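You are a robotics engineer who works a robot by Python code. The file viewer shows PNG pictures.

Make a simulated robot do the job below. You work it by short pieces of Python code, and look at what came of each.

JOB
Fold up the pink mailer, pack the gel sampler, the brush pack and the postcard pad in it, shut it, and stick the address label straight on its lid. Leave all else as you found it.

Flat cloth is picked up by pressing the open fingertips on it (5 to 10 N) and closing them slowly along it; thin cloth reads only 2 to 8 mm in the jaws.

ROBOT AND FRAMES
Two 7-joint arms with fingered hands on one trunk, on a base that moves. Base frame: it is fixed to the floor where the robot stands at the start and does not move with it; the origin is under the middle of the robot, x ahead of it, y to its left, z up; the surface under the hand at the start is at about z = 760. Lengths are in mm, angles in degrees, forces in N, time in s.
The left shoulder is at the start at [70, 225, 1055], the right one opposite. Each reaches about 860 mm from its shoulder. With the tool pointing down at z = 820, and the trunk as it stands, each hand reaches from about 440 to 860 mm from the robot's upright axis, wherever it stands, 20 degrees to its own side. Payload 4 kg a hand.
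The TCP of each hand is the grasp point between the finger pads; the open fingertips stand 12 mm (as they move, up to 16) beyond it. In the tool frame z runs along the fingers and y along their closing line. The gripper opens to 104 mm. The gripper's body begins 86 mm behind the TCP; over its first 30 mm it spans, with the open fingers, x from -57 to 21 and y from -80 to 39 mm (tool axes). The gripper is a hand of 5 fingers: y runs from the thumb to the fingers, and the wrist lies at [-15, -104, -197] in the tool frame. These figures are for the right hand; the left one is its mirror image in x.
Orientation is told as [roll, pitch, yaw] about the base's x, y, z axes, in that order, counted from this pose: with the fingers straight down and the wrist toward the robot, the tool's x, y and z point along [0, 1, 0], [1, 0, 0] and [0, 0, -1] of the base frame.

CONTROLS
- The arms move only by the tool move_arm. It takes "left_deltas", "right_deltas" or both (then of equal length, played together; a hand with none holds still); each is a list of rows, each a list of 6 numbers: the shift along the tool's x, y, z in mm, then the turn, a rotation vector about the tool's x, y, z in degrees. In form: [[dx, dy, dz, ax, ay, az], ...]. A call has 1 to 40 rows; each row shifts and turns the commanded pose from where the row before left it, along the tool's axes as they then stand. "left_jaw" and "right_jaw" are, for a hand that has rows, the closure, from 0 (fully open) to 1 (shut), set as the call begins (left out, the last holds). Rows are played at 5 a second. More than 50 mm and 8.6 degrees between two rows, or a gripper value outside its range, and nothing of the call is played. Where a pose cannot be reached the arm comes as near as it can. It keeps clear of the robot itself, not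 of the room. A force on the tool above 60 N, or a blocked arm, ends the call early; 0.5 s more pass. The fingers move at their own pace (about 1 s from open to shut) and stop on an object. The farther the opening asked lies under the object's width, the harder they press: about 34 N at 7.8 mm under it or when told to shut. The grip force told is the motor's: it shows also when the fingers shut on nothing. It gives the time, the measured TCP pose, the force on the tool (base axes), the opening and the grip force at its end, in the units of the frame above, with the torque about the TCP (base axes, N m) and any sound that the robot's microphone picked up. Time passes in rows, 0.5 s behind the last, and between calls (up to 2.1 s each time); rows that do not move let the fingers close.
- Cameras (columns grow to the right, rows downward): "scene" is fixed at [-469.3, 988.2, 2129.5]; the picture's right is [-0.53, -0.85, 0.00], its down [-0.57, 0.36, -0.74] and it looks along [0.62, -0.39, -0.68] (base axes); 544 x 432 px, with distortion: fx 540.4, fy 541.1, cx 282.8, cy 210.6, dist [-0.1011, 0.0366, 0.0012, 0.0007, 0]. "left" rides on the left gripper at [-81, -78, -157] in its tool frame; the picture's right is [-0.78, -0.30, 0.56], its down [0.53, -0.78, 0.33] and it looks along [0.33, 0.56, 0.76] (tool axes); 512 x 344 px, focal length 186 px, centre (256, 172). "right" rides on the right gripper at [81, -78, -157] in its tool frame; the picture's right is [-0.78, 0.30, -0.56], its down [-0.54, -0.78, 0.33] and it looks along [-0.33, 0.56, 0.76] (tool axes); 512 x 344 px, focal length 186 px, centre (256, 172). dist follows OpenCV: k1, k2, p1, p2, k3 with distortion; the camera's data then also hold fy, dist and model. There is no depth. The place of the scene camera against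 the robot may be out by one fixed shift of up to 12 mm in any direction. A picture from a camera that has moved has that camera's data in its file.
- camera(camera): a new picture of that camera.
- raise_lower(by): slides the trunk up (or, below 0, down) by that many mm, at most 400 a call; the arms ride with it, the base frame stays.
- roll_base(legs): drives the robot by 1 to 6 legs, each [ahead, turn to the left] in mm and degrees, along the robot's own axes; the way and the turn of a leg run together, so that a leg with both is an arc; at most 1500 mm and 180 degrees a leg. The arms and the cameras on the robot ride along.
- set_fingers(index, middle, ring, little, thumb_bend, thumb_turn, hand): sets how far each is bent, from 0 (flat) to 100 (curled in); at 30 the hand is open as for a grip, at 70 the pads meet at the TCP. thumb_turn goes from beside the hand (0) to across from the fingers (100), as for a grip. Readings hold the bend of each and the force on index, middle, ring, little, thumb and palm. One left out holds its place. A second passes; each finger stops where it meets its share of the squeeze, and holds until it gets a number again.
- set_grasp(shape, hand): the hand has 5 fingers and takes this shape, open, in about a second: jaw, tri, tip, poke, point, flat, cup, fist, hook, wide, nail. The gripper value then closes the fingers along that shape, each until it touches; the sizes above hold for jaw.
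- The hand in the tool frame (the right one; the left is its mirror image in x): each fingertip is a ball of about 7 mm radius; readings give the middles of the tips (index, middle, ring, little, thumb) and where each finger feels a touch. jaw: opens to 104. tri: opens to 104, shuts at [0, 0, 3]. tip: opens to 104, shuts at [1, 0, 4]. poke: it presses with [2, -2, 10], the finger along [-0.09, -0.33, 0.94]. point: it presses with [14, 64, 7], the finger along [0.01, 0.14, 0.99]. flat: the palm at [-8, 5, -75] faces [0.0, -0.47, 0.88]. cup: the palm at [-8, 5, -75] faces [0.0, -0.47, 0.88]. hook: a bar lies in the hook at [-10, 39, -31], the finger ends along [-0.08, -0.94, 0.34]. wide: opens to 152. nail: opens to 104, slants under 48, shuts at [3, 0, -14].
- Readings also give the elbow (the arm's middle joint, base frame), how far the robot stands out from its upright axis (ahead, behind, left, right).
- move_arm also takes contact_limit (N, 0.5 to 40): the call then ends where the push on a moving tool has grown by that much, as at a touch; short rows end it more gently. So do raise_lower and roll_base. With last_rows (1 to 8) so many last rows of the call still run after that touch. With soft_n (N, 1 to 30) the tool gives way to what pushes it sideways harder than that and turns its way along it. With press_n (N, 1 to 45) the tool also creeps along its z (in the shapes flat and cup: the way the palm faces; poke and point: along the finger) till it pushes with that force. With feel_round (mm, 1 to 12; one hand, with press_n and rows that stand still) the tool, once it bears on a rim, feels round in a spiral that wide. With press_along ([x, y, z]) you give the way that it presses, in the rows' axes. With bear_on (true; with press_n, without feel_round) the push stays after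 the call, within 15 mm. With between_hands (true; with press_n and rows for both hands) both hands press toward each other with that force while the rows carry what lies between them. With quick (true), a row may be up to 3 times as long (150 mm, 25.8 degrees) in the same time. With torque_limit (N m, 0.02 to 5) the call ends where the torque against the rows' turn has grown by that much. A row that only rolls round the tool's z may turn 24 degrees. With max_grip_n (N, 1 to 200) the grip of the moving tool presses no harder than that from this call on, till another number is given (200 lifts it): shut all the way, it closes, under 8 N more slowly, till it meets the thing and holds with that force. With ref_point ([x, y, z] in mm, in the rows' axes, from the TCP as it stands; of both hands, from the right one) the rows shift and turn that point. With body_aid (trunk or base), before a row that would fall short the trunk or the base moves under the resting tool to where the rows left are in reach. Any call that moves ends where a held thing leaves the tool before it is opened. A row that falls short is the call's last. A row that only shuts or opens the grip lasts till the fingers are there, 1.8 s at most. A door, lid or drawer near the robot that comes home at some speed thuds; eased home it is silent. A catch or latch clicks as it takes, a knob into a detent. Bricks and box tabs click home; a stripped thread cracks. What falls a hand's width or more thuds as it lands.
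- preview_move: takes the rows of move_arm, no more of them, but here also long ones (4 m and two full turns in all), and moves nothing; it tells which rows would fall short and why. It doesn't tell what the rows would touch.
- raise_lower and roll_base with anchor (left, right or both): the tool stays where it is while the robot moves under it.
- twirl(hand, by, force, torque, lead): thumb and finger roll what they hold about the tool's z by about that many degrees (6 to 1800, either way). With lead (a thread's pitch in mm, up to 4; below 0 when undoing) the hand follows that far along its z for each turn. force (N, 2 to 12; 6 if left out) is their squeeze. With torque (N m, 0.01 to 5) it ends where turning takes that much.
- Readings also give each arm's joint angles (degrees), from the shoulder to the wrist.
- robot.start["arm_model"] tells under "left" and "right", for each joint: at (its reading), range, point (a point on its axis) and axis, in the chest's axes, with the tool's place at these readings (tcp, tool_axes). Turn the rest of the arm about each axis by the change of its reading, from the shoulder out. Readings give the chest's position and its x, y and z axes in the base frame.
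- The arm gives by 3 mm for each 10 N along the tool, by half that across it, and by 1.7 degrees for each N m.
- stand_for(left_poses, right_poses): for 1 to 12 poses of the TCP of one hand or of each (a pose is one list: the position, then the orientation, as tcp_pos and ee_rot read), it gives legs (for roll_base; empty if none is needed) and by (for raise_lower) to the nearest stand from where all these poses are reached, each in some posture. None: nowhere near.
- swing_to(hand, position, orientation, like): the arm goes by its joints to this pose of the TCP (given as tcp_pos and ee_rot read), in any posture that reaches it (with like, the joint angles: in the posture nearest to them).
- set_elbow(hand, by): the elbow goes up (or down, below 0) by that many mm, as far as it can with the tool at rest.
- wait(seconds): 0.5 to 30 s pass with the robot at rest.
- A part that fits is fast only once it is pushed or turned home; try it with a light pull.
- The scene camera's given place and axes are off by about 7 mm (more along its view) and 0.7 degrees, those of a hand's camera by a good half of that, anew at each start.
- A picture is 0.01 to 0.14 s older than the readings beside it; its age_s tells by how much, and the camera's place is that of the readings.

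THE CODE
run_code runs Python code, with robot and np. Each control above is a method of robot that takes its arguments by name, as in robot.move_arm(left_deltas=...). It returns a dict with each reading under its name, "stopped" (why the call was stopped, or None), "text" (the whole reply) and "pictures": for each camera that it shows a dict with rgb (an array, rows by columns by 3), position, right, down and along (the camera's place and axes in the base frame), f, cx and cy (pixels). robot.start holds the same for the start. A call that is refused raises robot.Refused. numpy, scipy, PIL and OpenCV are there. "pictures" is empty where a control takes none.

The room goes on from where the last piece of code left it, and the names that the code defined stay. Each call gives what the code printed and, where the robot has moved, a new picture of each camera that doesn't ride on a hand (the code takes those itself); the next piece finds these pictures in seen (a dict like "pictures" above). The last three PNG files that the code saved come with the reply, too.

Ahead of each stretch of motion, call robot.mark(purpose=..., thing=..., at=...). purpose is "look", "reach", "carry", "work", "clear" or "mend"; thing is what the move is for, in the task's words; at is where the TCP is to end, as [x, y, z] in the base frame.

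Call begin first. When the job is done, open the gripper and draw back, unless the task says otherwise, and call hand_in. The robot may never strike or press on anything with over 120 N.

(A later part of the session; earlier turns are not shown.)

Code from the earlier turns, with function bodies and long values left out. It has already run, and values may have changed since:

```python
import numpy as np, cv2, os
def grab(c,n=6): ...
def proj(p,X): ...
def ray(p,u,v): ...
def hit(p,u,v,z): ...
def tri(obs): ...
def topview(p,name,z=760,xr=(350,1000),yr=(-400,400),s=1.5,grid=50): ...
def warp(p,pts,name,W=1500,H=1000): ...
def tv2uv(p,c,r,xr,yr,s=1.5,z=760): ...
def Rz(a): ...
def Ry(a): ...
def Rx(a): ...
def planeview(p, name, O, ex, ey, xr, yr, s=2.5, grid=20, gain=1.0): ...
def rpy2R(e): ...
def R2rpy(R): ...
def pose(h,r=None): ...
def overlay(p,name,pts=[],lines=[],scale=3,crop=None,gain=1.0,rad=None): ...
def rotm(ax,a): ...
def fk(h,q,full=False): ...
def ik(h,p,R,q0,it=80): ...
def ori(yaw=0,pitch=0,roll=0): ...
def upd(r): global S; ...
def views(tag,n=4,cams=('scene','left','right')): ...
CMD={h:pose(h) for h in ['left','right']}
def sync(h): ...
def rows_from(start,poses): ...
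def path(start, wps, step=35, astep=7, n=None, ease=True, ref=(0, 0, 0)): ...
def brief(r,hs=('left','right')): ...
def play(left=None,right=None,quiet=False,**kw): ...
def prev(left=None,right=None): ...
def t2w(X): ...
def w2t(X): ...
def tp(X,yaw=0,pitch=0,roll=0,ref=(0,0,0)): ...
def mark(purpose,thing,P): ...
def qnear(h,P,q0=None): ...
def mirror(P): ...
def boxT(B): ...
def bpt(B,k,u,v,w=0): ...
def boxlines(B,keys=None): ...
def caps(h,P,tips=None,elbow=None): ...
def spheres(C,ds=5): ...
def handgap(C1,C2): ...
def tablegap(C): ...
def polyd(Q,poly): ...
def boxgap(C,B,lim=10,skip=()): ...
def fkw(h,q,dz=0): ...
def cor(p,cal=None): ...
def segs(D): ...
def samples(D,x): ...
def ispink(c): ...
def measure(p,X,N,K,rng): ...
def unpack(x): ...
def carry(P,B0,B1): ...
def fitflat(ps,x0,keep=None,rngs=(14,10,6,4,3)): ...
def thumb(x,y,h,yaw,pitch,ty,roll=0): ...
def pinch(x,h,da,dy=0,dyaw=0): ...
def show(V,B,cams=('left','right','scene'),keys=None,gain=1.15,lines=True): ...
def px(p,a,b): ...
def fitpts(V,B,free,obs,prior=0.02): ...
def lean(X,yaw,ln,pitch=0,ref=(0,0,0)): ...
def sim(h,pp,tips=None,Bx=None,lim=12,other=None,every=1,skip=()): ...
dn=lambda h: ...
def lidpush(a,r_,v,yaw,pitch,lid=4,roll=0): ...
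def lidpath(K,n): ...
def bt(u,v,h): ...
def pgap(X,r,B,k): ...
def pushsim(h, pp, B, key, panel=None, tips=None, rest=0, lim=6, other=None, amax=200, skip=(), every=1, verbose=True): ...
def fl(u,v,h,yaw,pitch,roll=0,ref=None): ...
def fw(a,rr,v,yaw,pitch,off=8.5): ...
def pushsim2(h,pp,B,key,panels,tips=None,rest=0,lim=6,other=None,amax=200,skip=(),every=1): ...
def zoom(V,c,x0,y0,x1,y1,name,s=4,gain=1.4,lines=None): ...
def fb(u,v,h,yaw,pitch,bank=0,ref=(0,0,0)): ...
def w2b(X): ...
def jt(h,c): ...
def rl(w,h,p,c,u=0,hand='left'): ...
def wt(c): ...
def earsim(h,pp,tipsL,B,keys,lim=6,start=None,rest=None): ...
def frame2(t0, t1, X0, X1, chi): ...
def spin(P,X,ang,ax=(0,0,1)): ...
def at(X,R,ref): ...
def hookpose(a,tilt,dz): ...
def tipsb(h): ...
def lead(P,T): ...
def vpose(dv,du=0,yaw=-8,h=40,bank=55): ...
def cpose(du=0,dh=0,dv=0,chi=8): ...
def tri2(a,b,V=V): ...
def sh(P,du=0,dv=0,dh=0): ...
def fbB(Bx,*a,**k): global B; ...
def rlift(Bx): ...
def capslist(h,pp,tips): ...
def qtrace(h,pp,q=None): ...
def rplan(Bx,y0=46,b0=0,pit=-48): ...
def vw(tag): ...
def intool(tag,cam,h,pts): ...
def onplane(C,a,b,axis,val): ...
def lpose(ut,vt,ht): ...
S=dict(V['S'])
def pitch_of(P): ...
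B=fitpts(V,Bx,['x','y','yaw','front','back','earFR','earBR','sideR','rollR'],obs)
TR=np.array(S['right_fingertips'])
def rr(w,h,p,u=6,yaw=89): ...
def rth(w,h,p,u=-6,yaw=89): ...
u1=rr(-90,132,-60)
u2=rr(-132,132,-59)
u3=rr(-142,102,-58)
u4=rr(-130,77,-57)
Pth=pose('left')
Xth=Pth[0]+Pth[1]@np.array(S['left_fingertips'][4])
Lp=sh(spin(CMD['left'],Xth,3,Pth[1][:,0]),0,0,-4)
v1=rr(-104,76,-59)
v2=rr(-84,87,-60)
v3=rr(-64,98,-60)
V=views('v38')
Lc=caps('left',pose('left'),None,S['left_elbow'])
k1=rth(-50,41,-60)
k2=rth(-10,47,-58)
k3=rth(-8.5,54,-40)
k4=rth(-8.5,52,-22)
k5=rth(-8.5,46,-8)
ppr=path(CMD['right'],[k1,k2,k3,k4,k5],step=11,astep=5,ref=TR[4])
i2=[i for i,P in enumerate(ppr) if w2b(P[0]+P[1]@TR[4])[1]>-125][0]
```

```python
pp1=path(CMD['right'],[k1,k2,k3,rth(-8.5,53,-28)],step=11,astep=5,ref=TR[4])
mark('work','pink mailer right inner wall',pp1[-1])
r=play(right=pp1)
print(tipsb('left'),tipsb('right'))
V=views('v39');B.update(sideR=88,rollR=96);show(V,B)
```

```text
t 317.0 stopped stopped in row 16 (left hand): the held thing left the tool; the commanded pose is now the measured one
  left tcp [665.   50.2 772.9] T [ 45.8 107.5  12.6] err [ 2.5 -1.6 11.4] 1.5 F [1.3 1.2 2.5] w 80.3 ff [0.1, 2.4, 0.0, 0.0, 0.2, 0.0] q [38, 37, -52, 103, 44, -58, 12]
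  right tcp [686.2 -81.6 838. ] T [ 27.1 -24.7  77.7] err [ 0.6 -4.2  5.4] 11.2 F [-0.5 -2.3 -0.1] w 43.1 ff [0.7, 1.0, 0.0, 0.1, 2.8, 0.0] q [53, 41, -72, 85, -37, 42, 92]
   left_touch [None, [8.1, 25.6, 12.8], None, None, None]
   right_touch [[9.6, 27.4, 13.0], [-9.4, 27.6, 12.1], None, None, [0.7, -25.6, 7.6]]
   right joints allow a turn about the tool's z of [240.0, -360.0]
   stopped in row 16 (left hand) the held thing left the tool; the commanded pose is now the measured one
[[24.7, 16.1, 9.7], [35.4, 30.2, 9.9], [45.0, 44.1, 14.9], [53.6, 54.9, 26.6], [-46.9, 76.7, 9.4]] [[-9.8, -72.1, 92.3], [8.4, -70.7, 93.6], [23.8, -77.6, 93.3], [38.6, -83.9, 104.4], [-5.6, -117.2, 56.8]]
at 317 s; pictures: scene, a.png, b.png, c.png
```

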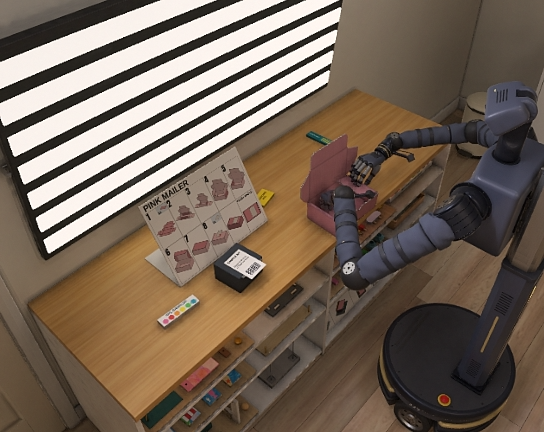

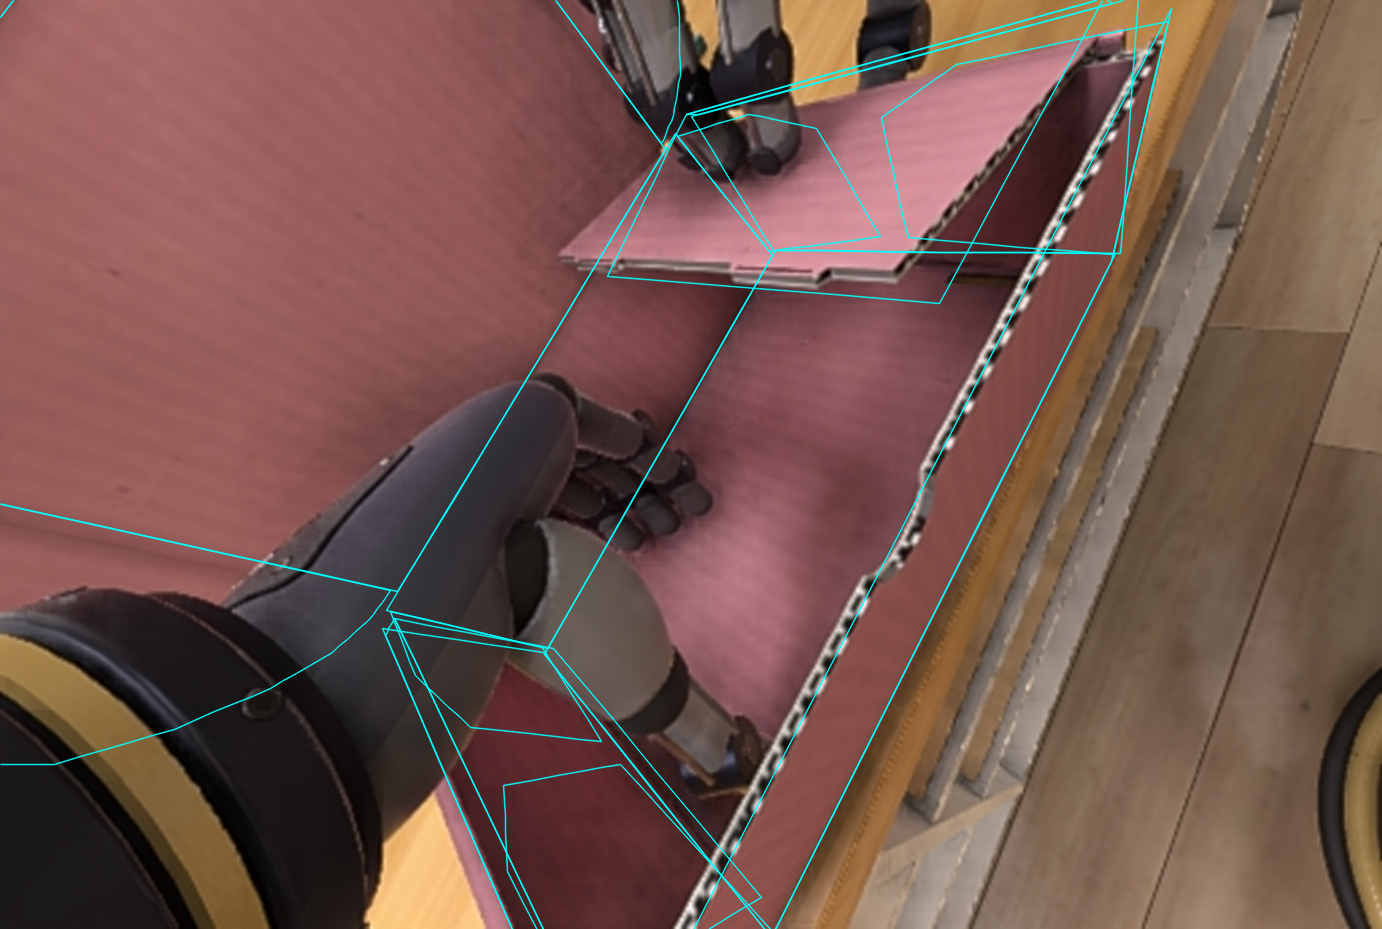

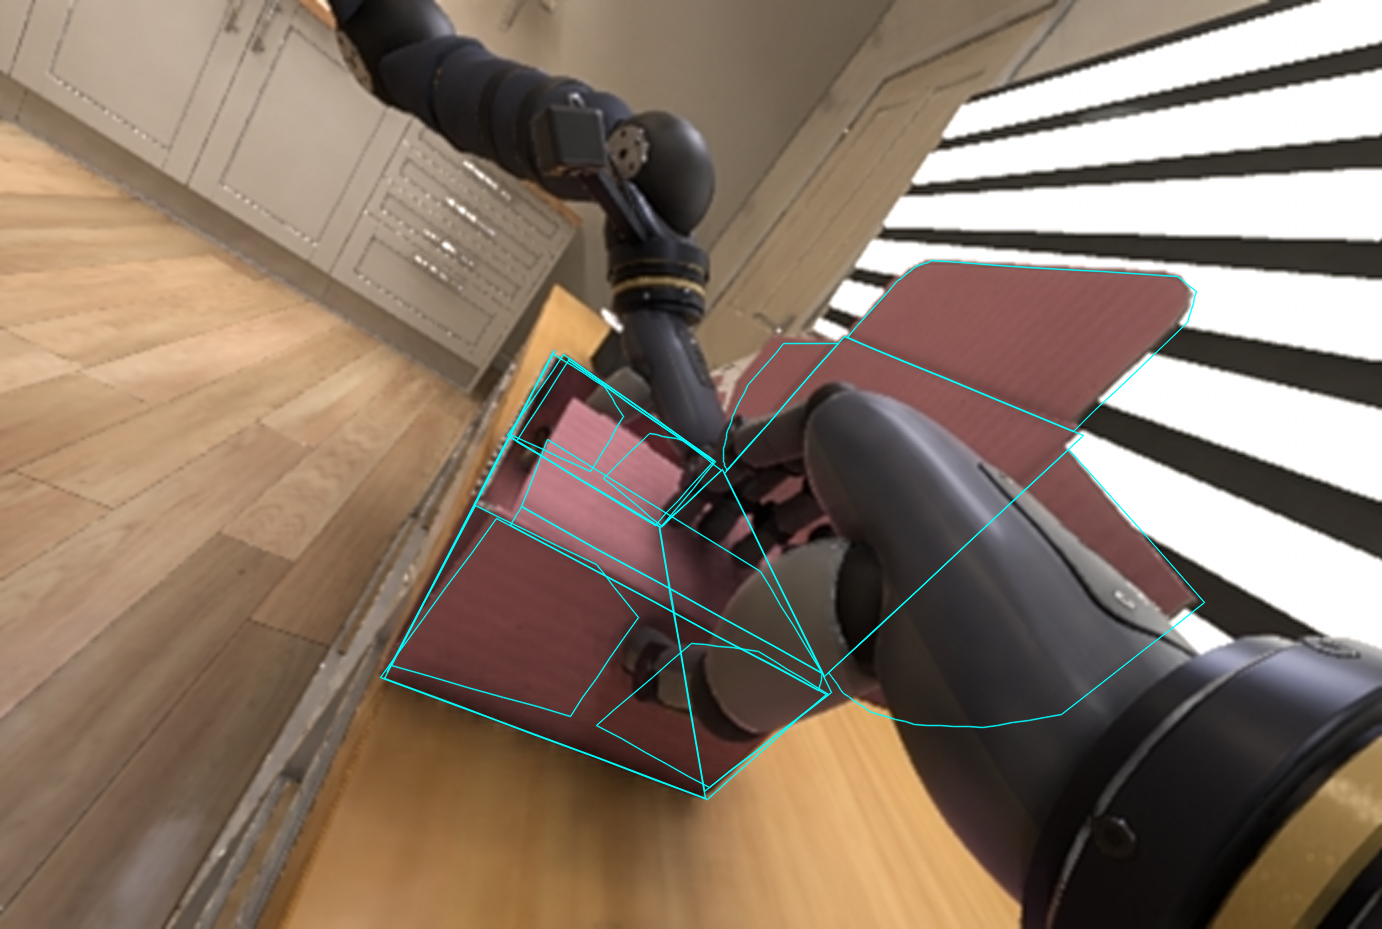

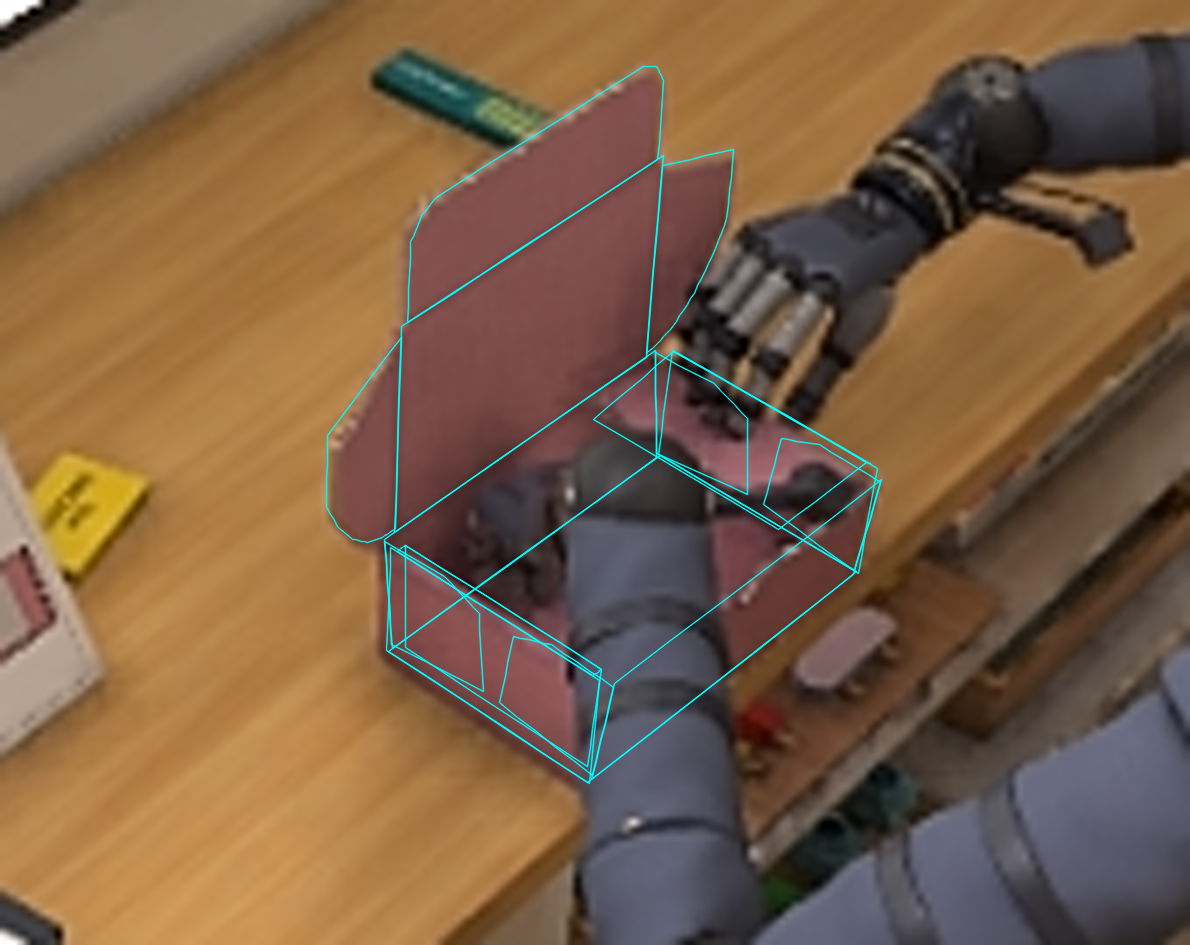

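```python
obs=[('left','innerR',-63,-263.5,897,275),('left','innerR',63,-263.5,560,260),('left','front',-142.4,-109.8,1160,45),('left','sideR',-70.3,-186,1124,32),
('right','innerR',-63,-263.5,577,400),('right','sideR',-70.3,-112.7,388,675),('right','sideR',-70.3,-186,478,503),('right','sideR',70.3,-112.7,707,795),('scene','base',-69,112.7,580,778),('scene','base',69,112.7,378,652)]
B=fitpts(V,B,['x','y','yaw','front','sideR','rollR'],obs)
TR=np.array(S['right_fingertips']);print(TR,tipsb('right'),pitch_of(pose('right')))
Lc=caps('left',pose('left'),None,S['left_elbow'])
k4=rth(-8.5,52,-22);k5=rth(-8.5,42,-6)
ppr=path(CMD['right'],[k4,k5],step=8,astep=4,ref=TR[4])
Bs=pushsim2('right',ppr,dict(B,sideR=89),'rollR',['innerR'],TR,rest=30,other=Lc,amax=185,lim=8)
show(V,B,cams=('left',))
```

```text
{'x': 37.9, 'y': 75.1, 'yaw': -4.1, 'front': 84.1, 'sideR': 91.4, 'rollR': 78.1} res [-0.7, 0.1, 0.3, -1.2, -0.1, -6.4, -0.5, -0.4, -1.5, 0.4, -1.4, -4.0, 8.5, -0.4, -0.9, -1.8, -0.2, 1.0, 0.5, 0.1]
[[  6.1  27.7   3.8]
 [-12.   29.9   3.9]
 [-27.5  24.6  -0.1]
 [-42.5  26.9 -12.5]
 [  1.2 -29.6   2.8]] [[-9.5, -76.5, 92.3], [8.6, -74.8, 93.6], [24.0, -81.6, 93.3], [39.0, -87.7, 104.4], [-5.0, -121.5, 56.8]] 39.199999999999996
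0 rollR 87 f0 innerR [ -10 -227] d0 | [ 54  41 -73  86 -38  42  93] e0 tab 49.5 thumb earFR/thumb:3.6 sideR/thumb:-1.4 hands 70.1 f1 palm
1 rollR 91 f0 innerR [ -10 -228] d0 | [ 57  41 -76  87 -41  40  97] e0 tab 48.9 thumb earFR/thumb:3.4 sideR/thumb:-1.5 hands 68.3 f1 palm
2 rollR 97 f0 innerR [ -10 -229] d0 | [ 60  41 -79  88 -44  39 101] e0 tab 48.1 thumb earFR/thumb:3.2 sideR/thumb:-1.5 hands 66.3 f1 palm
3 rollR 103 f0 innerR [ -10 -230] d1 | [ 64  41 -83  89 -47  37 106] e0 tab 47 thumb earFR/thumb:3 sideR/thumb:-1.6 hands 64.8 f1 palm
4 rollR 108 f0 innerR [ -10 -232] d0 | [ 67  40 -87  89 -51  36 111] e0 tab 45.7 thumb earFR/thumb:2.9 sideR/thumb:-1.6 hands 63.3 f1 f0p
5 rollR 114 f0 innerR [ -10 -233] d1 | [ 70  40 -90  90 -54  36 116] e0 tab 44.3 thumb earFR/thumb:2.8 sideR/thumb:-1.6 spineR/thumb:7.6 hands 61.1 f1 f0p
6 rollR 119 f0 innerR [ -10 -235] d0 | [ 73  38 -93  90 -57  36 121] e0 tab 42.6 thumb earFR/thumb:2.8 sideR/thumb:-1.6 spineR/thumb:7.2 hands 58.9 f1p palm
7 rollR 124 f0 innerR [ -10 -238] d0 | [ 76  37 -97  90 -61  36 125] e0 tab 40.5 thumb earFR/thumb:2.7 sideR/thumb:-1.5 spineR/thumb:6.5 hands 54.3 f1p palm
8 rollR 130 f2 innerR [  24 -235] d1 | [ 79  35 -99  90 -64  36 130] e0 tab 38 thumb earFR/thumb:2.6 sideR/thumb:-1.5 spineR/thumb:5.5 hands 50.3 f1p palm
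9 rollR 134 f2 innerR [  24 -238] d0 | [  80   34 -101   89  -66   37  133] e0 tab 35.9 thumb earFR/thumb:2.6 sideR/thumb:-1.4 spineR/thumb:4.7 hands 47.5 f1p palm
10 rollR 136 f2 innerR [  24 -239] d1 | [  81   33 -102   89  -68   38  135] e0 tab 34.8 thumb earFR/thumb:2.5 sideR/thumb:-1.4 spineR/thumb:4 hands 46.4 f1p palm
at 317 s; pictures: a.png
```

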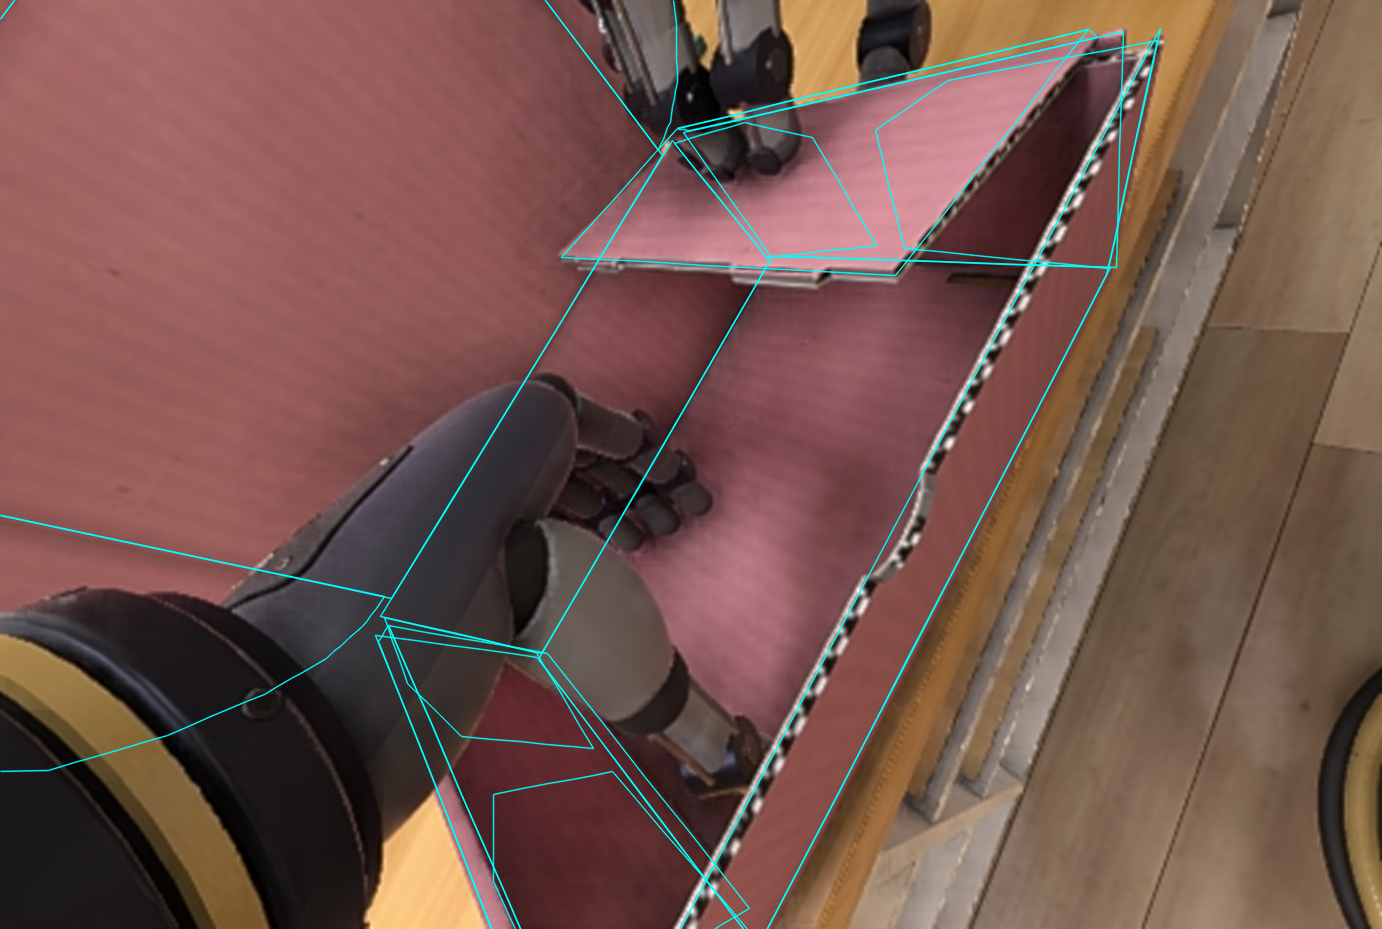

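```python
Pl=pose('left');Xf=Pl[0]+Pl[1]@np.array(S['left_fingertips'][1])
Lp=sh(spin(Pl,Xf,3,Pl[1][:,0]),0,0,-6);print(pitch_of(Pl),pitch_of(Lp))
mark('work','pink mailer right inner wall',k5)
r=play(left=path(CMD['left'],[Lp],n=2,ease=False),right=[CMD['right']]+ppr,contact_limit=14)
print(tipsb('left'),tipsb('right'))
V=views('v40');B.update(sideR=89,rollR=136);show(V,B)
```

```text
4.500000000000001 1.5
t 320.1 stopped None
  left tcp [667.5  48.2 779.1] T [ 47.6 104.8  18.8] err [ 1.7 -2.5 10.8] 1.5 F [-0.   0.3 -0.2] w 80.1 ff [0.0, 0.0, 0.0, 0.1, 0.0, 0.0] q [40, 36, -53, 102, 45, -60, 12]
  right tcp [685.4 -71.1 810.7] T [ 29.4 -14.5  50.4] err [2.4 1.9 2.5] 0.3 F [0.2 0.4 2.8] w 35.9 ff [0.1, 0.0, 2.3, 0.1, 0.8, 0.0] q [82, 33, -103, 89, -66, 36, 134]
   right_touch [None, None, [-28.7, 18.2, 6.1], None, [-0.1, -21.0, 3.6]]
   left joints allow a turn about the tool's z of [180.0, -100.0]
   right joints allow a turn about the tool's z of [10.0, -360.0]
[[26.0, 9.7, 15.2], [39.2, 22.1, 14.3], [46.0, 37.9, 20.4], [54.8, 48.6, 32.0], [-46.3, 69.4, 17.3]] [[-7.2, -64.7, 49.0], [10.1, -63.9, 49.3], [25.0, -68.9, 52.9], [40.8, -71.1, 64.3], [-2.2, -117.5, 44.2]]
at 320 s; pictures: scene, a.png, b.png, c.png
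```

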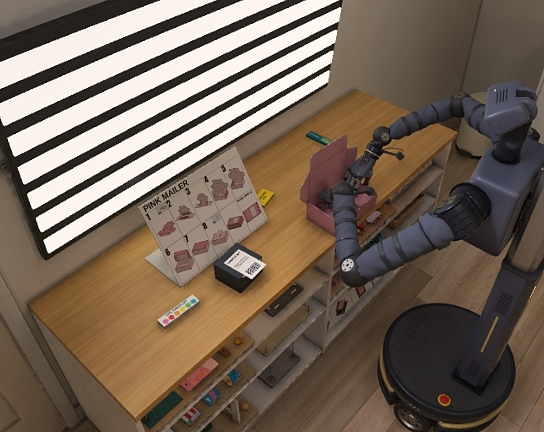

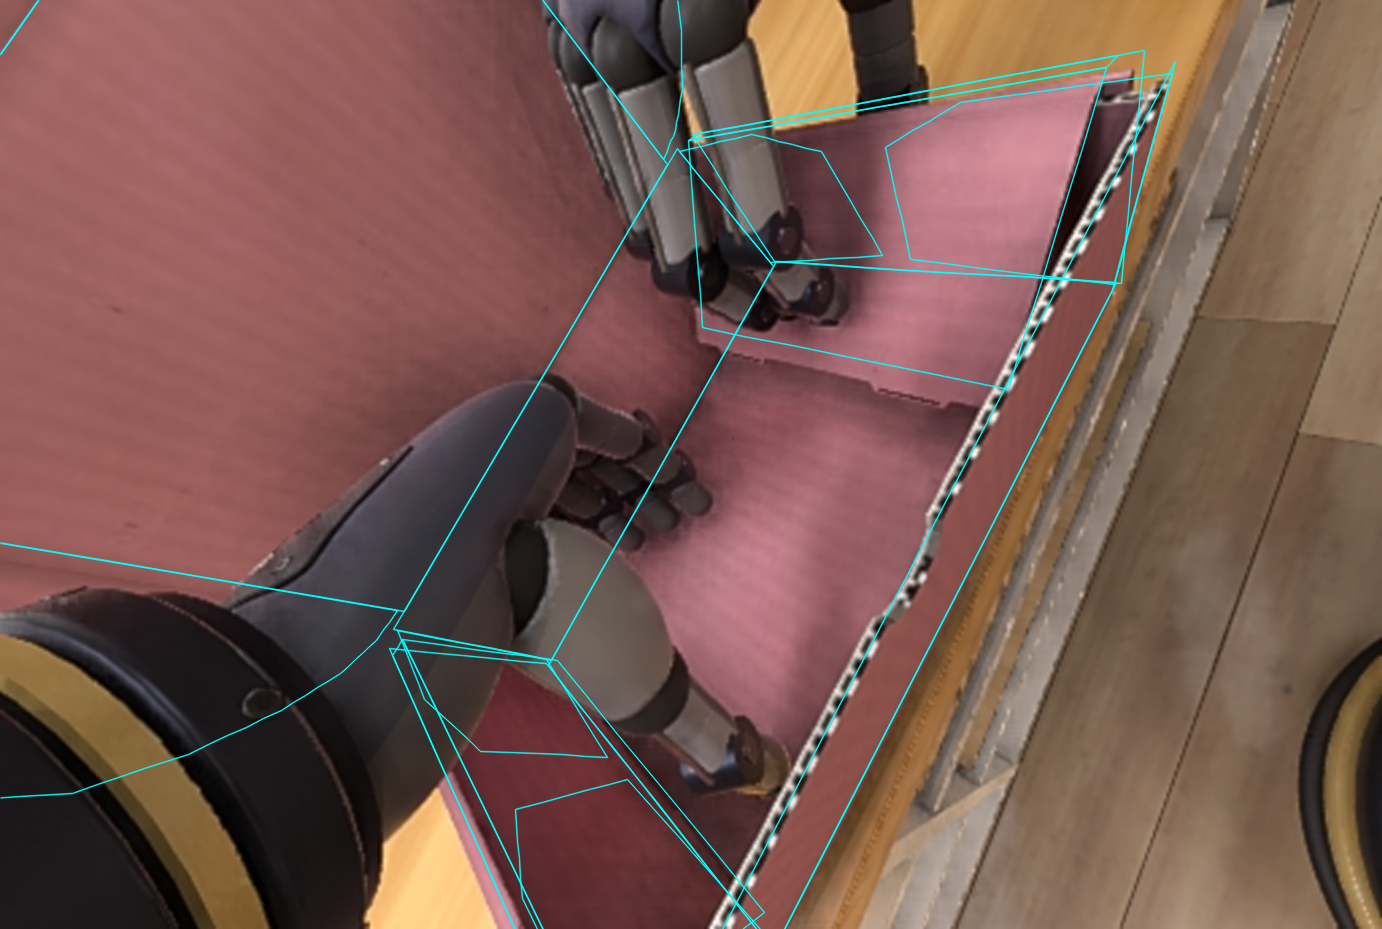

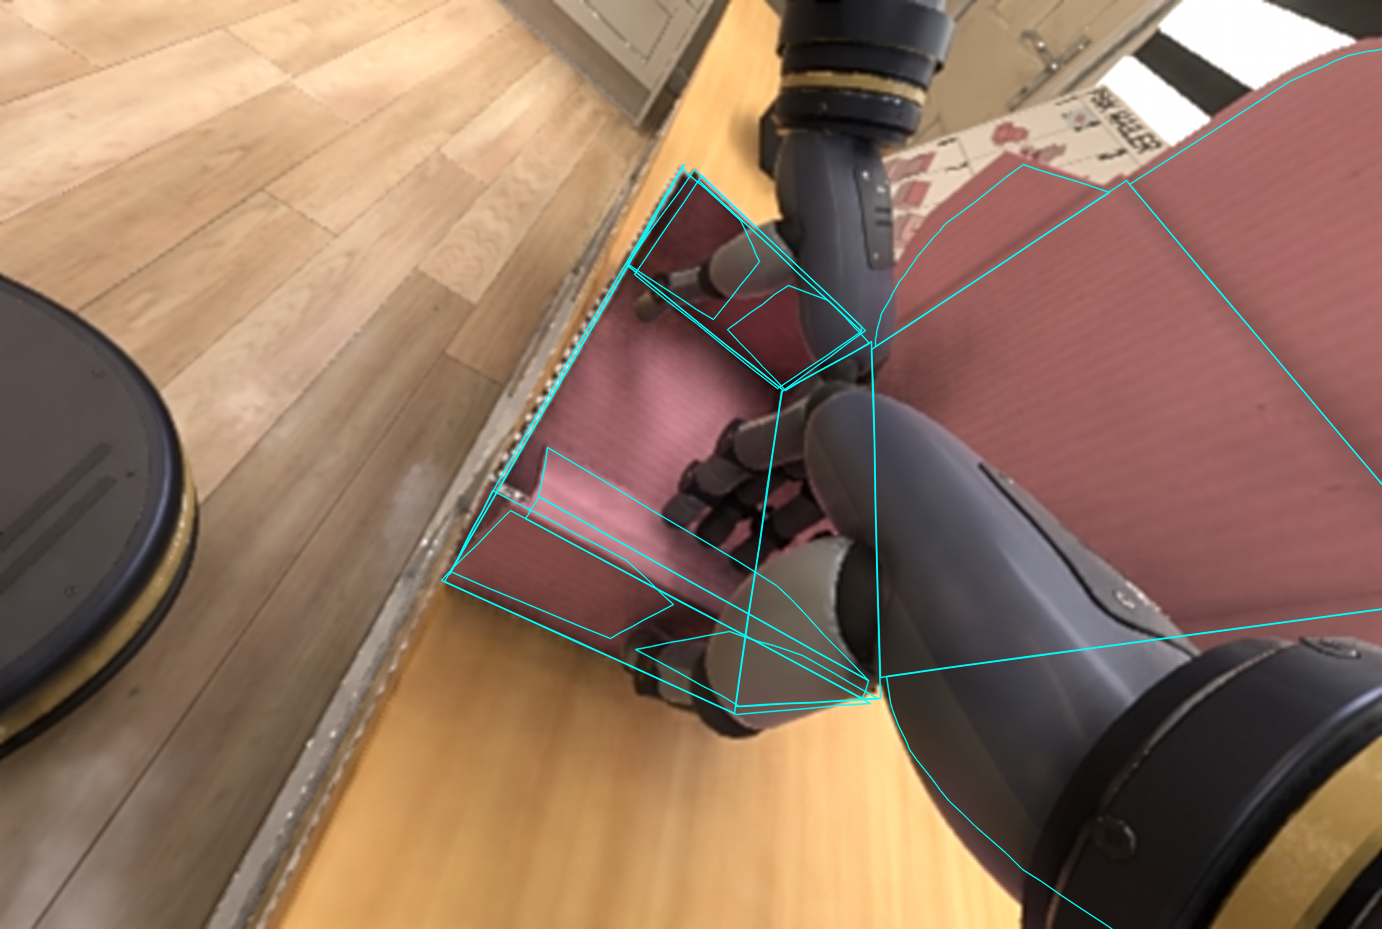

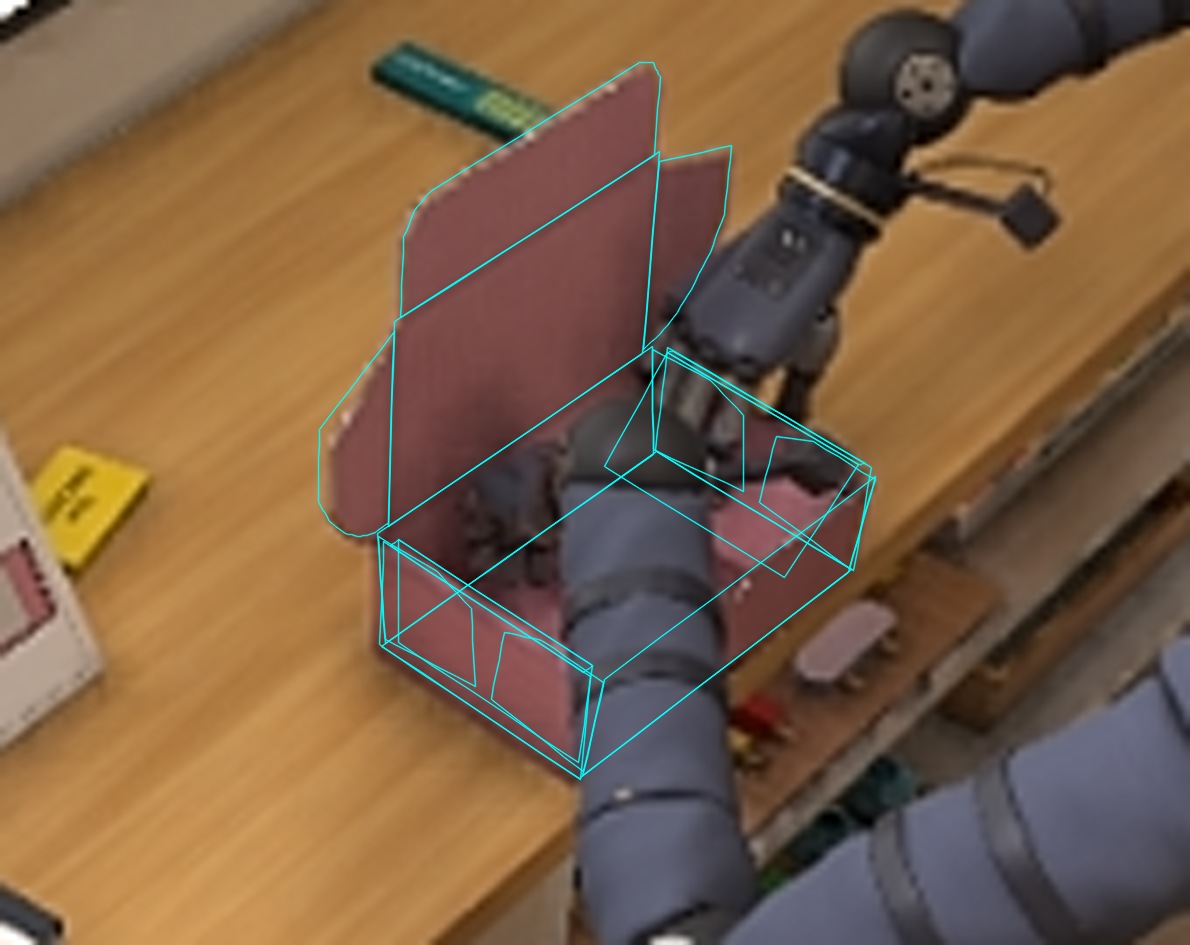

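```python
def play(left=None,right=None,quiet=False,**kw):
    n=max(len(left or []),len(right or []));PP={}
    for h,L in (('left',left),('right',right)):
        if L: L=list(L)+[L[-1]]*(n-len(L));kw[h+'_deltas']=rows_from(CMD[h],L);PP[h]=L[-1]
    r=upd(robot.move_arm(**kw))
    for h in PP: CMD[h]=PP[h]
    if not quiet: brief(r)
    if r['stopped']:
        for h in ('left','right'): sync(h)
    return r
sync('left')
B['y']+=3
Pn=fb(-3,-112.7+4.5,33,89,-2)
ppr=path(CMD['right'],[Pn],n=8)
print(np.round(qtrace('right',ppr)[-1]));prev(right=ppr)
mark('work','pink mailer right inner wall',Pn)
r=play(right=ppr+[Pn]*3,right_jaw=1.0,max_grip_n=7)
print(tipsb('right'))
V=views('v41');B.update(sideR=90,rollR=178);show(V,B)
```

```text
[  79.   33. -100.   88.  -73.   41.  138.    0.]
preview 8 rows: every row is in reach
right fingertips at the last pose, as now bent (base frame): [[676.0, -62.0, 792.0], [692.0, -58.0, 792.0], [709.0, -59.0, 796.0], [724.0, -56.0, 808.0], [693.0, -113.0, 791.0]]
t 322.3 stopped None
  left tcp [667.5  48.5 778.9] T [ 47.7 105.1  18.6] err [ 0.1  0.3 -0.2] 0.0 F [-0.5  0.1  0. ] w 80.1 ff [0.0, 0.1, 0.0, 0.0, 0.1, 0.0] q [40, 36, -53, 102, 45, -60, 12]
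  right tcp [687.4 -84.  795. ] T [ 27.5 -27.4  34.7] err [0.4 2.2 1.7] 0.5 F [0.2 1.7 3.2] w 21.7 ff [2.4, 1.5, 1.4, 0.0, 3.4, 0.1] q [83, 32, -105, 88, -68, 38, 136]
   left_mean force [-0.46, 0.08, 0.1]
   right_mean force [-0.42, 1.37, 3.14]
   right_touch [[6.9, 9.5, 4.1], [-10.9, 10.1, 4.2], [-28.3, 10.1, -0.3], None, [0.2, -9.2, 2.1]]
   right joints allow a turn about the tool's z of [10.0, -330.0]
[[-8.1, -90.6, 31.8], [8.3, -90.2, 33.0], [25.5, -92.3, 36.6], [40.4, -93.4, 46.8], [-3.0, -121.4, 31.8]]
at 322 s; pictures: scene, a.png, b.png, c.png
```

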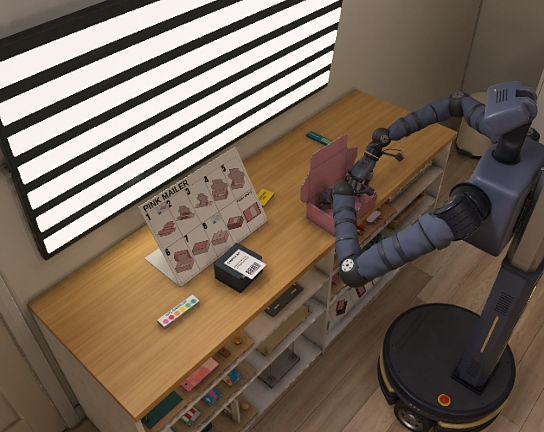

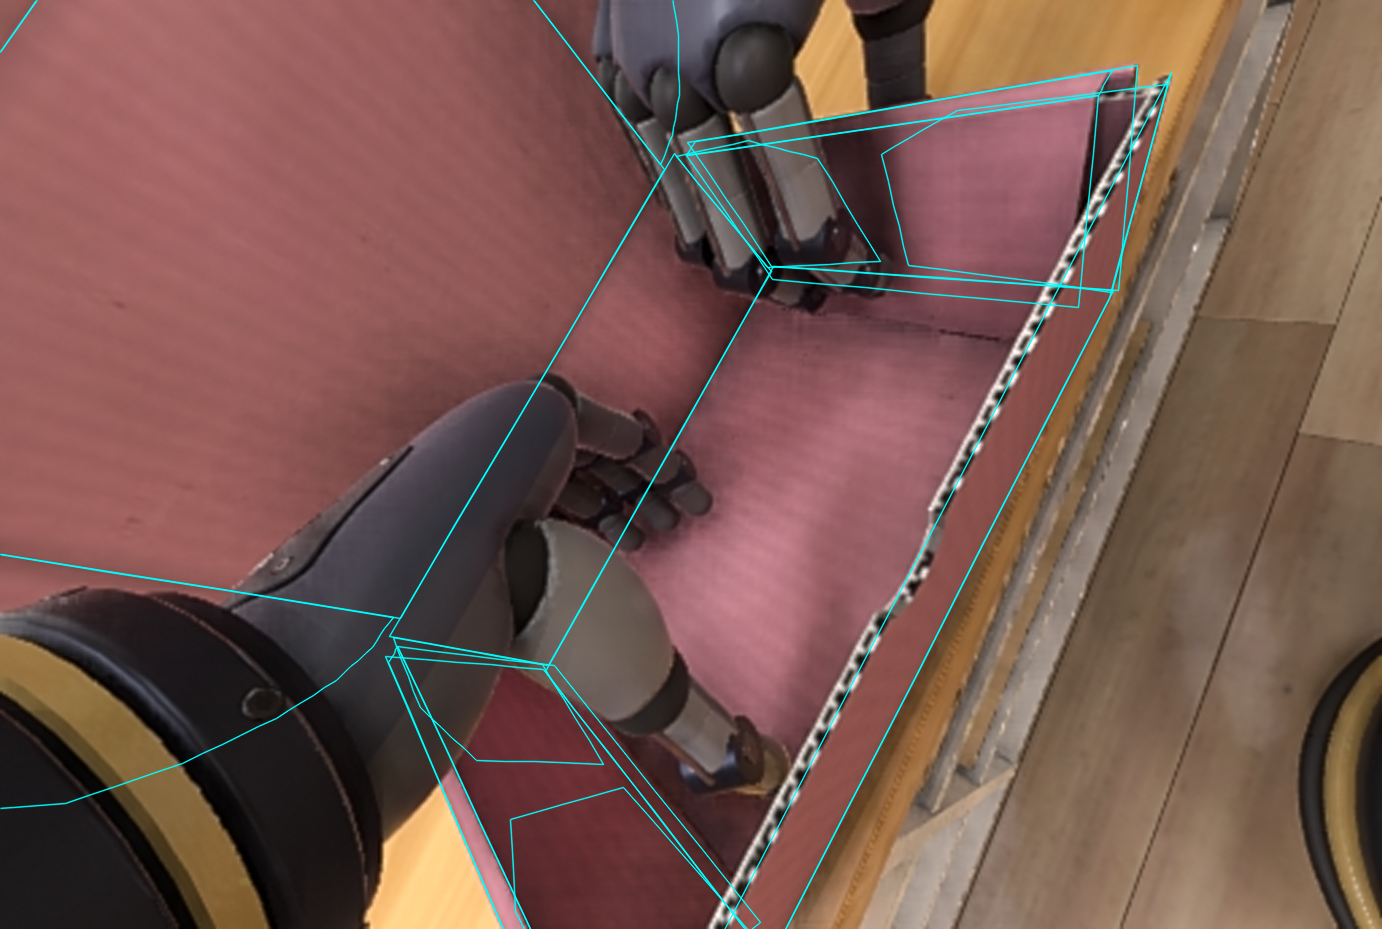

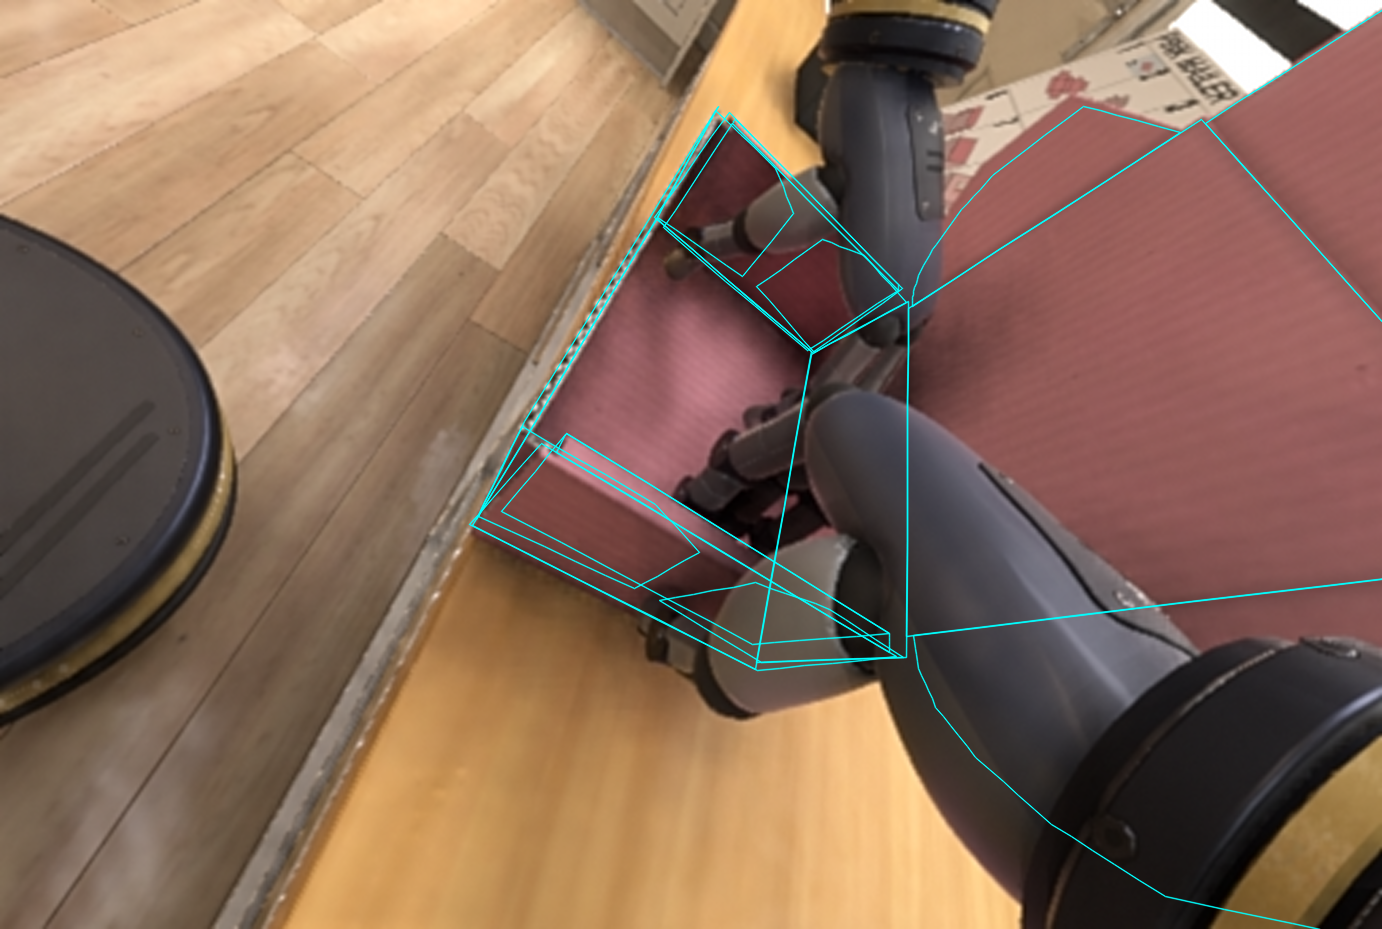

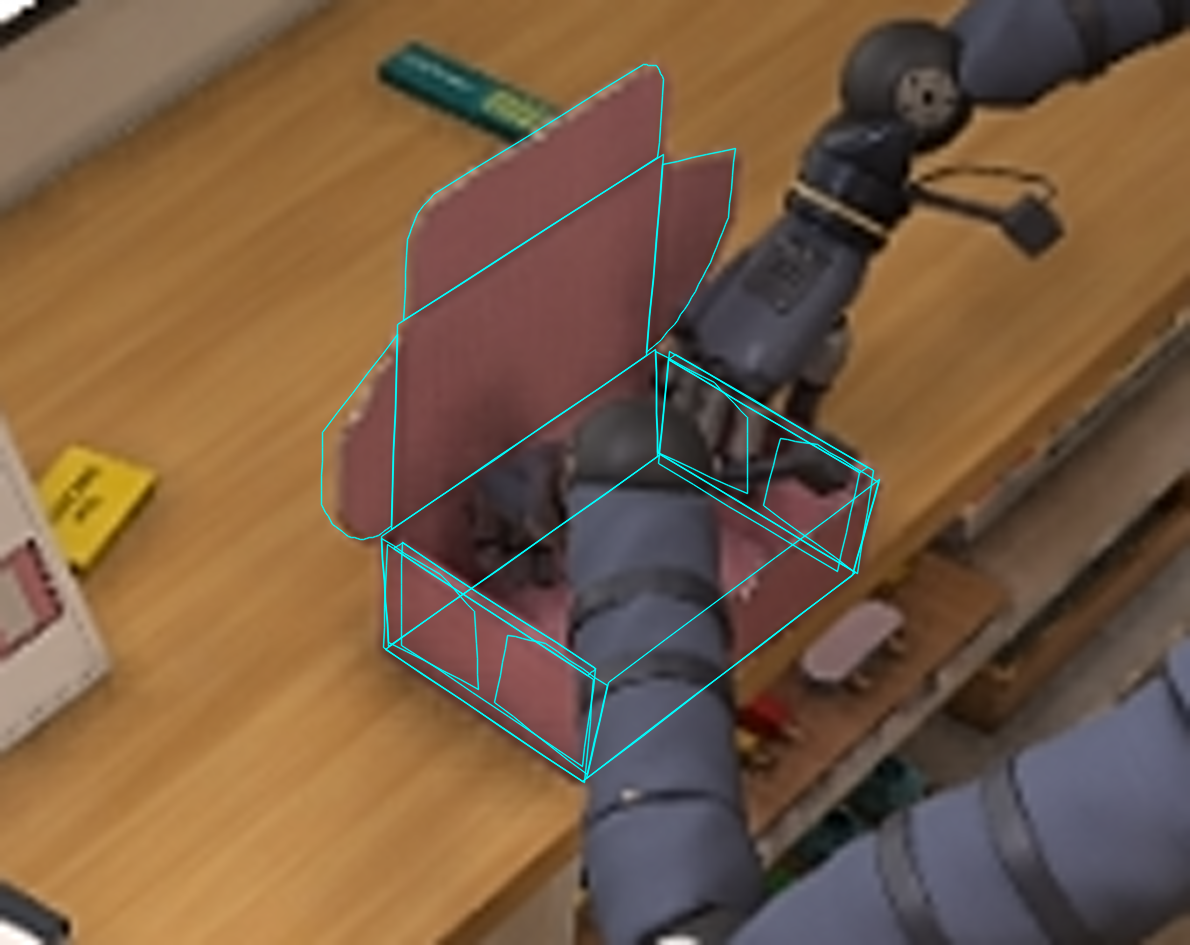

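```python
Pn2=sh(Pn,0,-1,2)
r=play(right=path(CMD['right'],[Pn2],n=3)+[Pn2]*4,right_jaw=1.0,max_grip_n=16)
print(tipsb('right'))
V=views('v42');show(V,B,cams=('left','right'),lines=False);zoom(V,'left',640,20,1200,400,'c.png',s=2.4,gain=1.5)
```

```text
t 324.9 stopped None
  left tcp [667.8  48.3 778.8] T [ 47.9 104.8  18.5] err [ 0.3  0.  -0.3] 0.0 F [-0.1  0.9  0. ] w 80.1 ff [0.2, 0.1, 0.1, 0.1, 0.0, 0.1] q [40, 36, -53, 102, 45, -60, 12]
  right tcp [687.3 -85.5 797.8] T [ 27.  -28.8  37.5] err [-0.1  1.8  2.5] 0.4 F [-0.4  0.3 -0.1] w 10.5 ff [7.4, 3.1, 0.0, 0.3, 10.6, 0.0] q [83, 33, -105, 88, -68, 38, 136]
   left_mean force [-0.03, -0.01, 0.06]
   right_mean force [-0.05, -0.18, -0.01]
   right_touch [[4.6, 4.8, 3.1], [-11.9, 5.0, 1.5], None, None, [0.2, -3.8, 2.4]]
   right joints allow a turn about the tool's z of [10.0, -330.0]
[[-8.4, -96.0, 35.4], [8.9, -97.3, 35.3], [24.1, -95.9, 38.5], [38.9, -99.3, 50.7], [-4.7, -116.6, 35.2]]
at 325 s; pictures: scene, a.png, b.png, c.png
```

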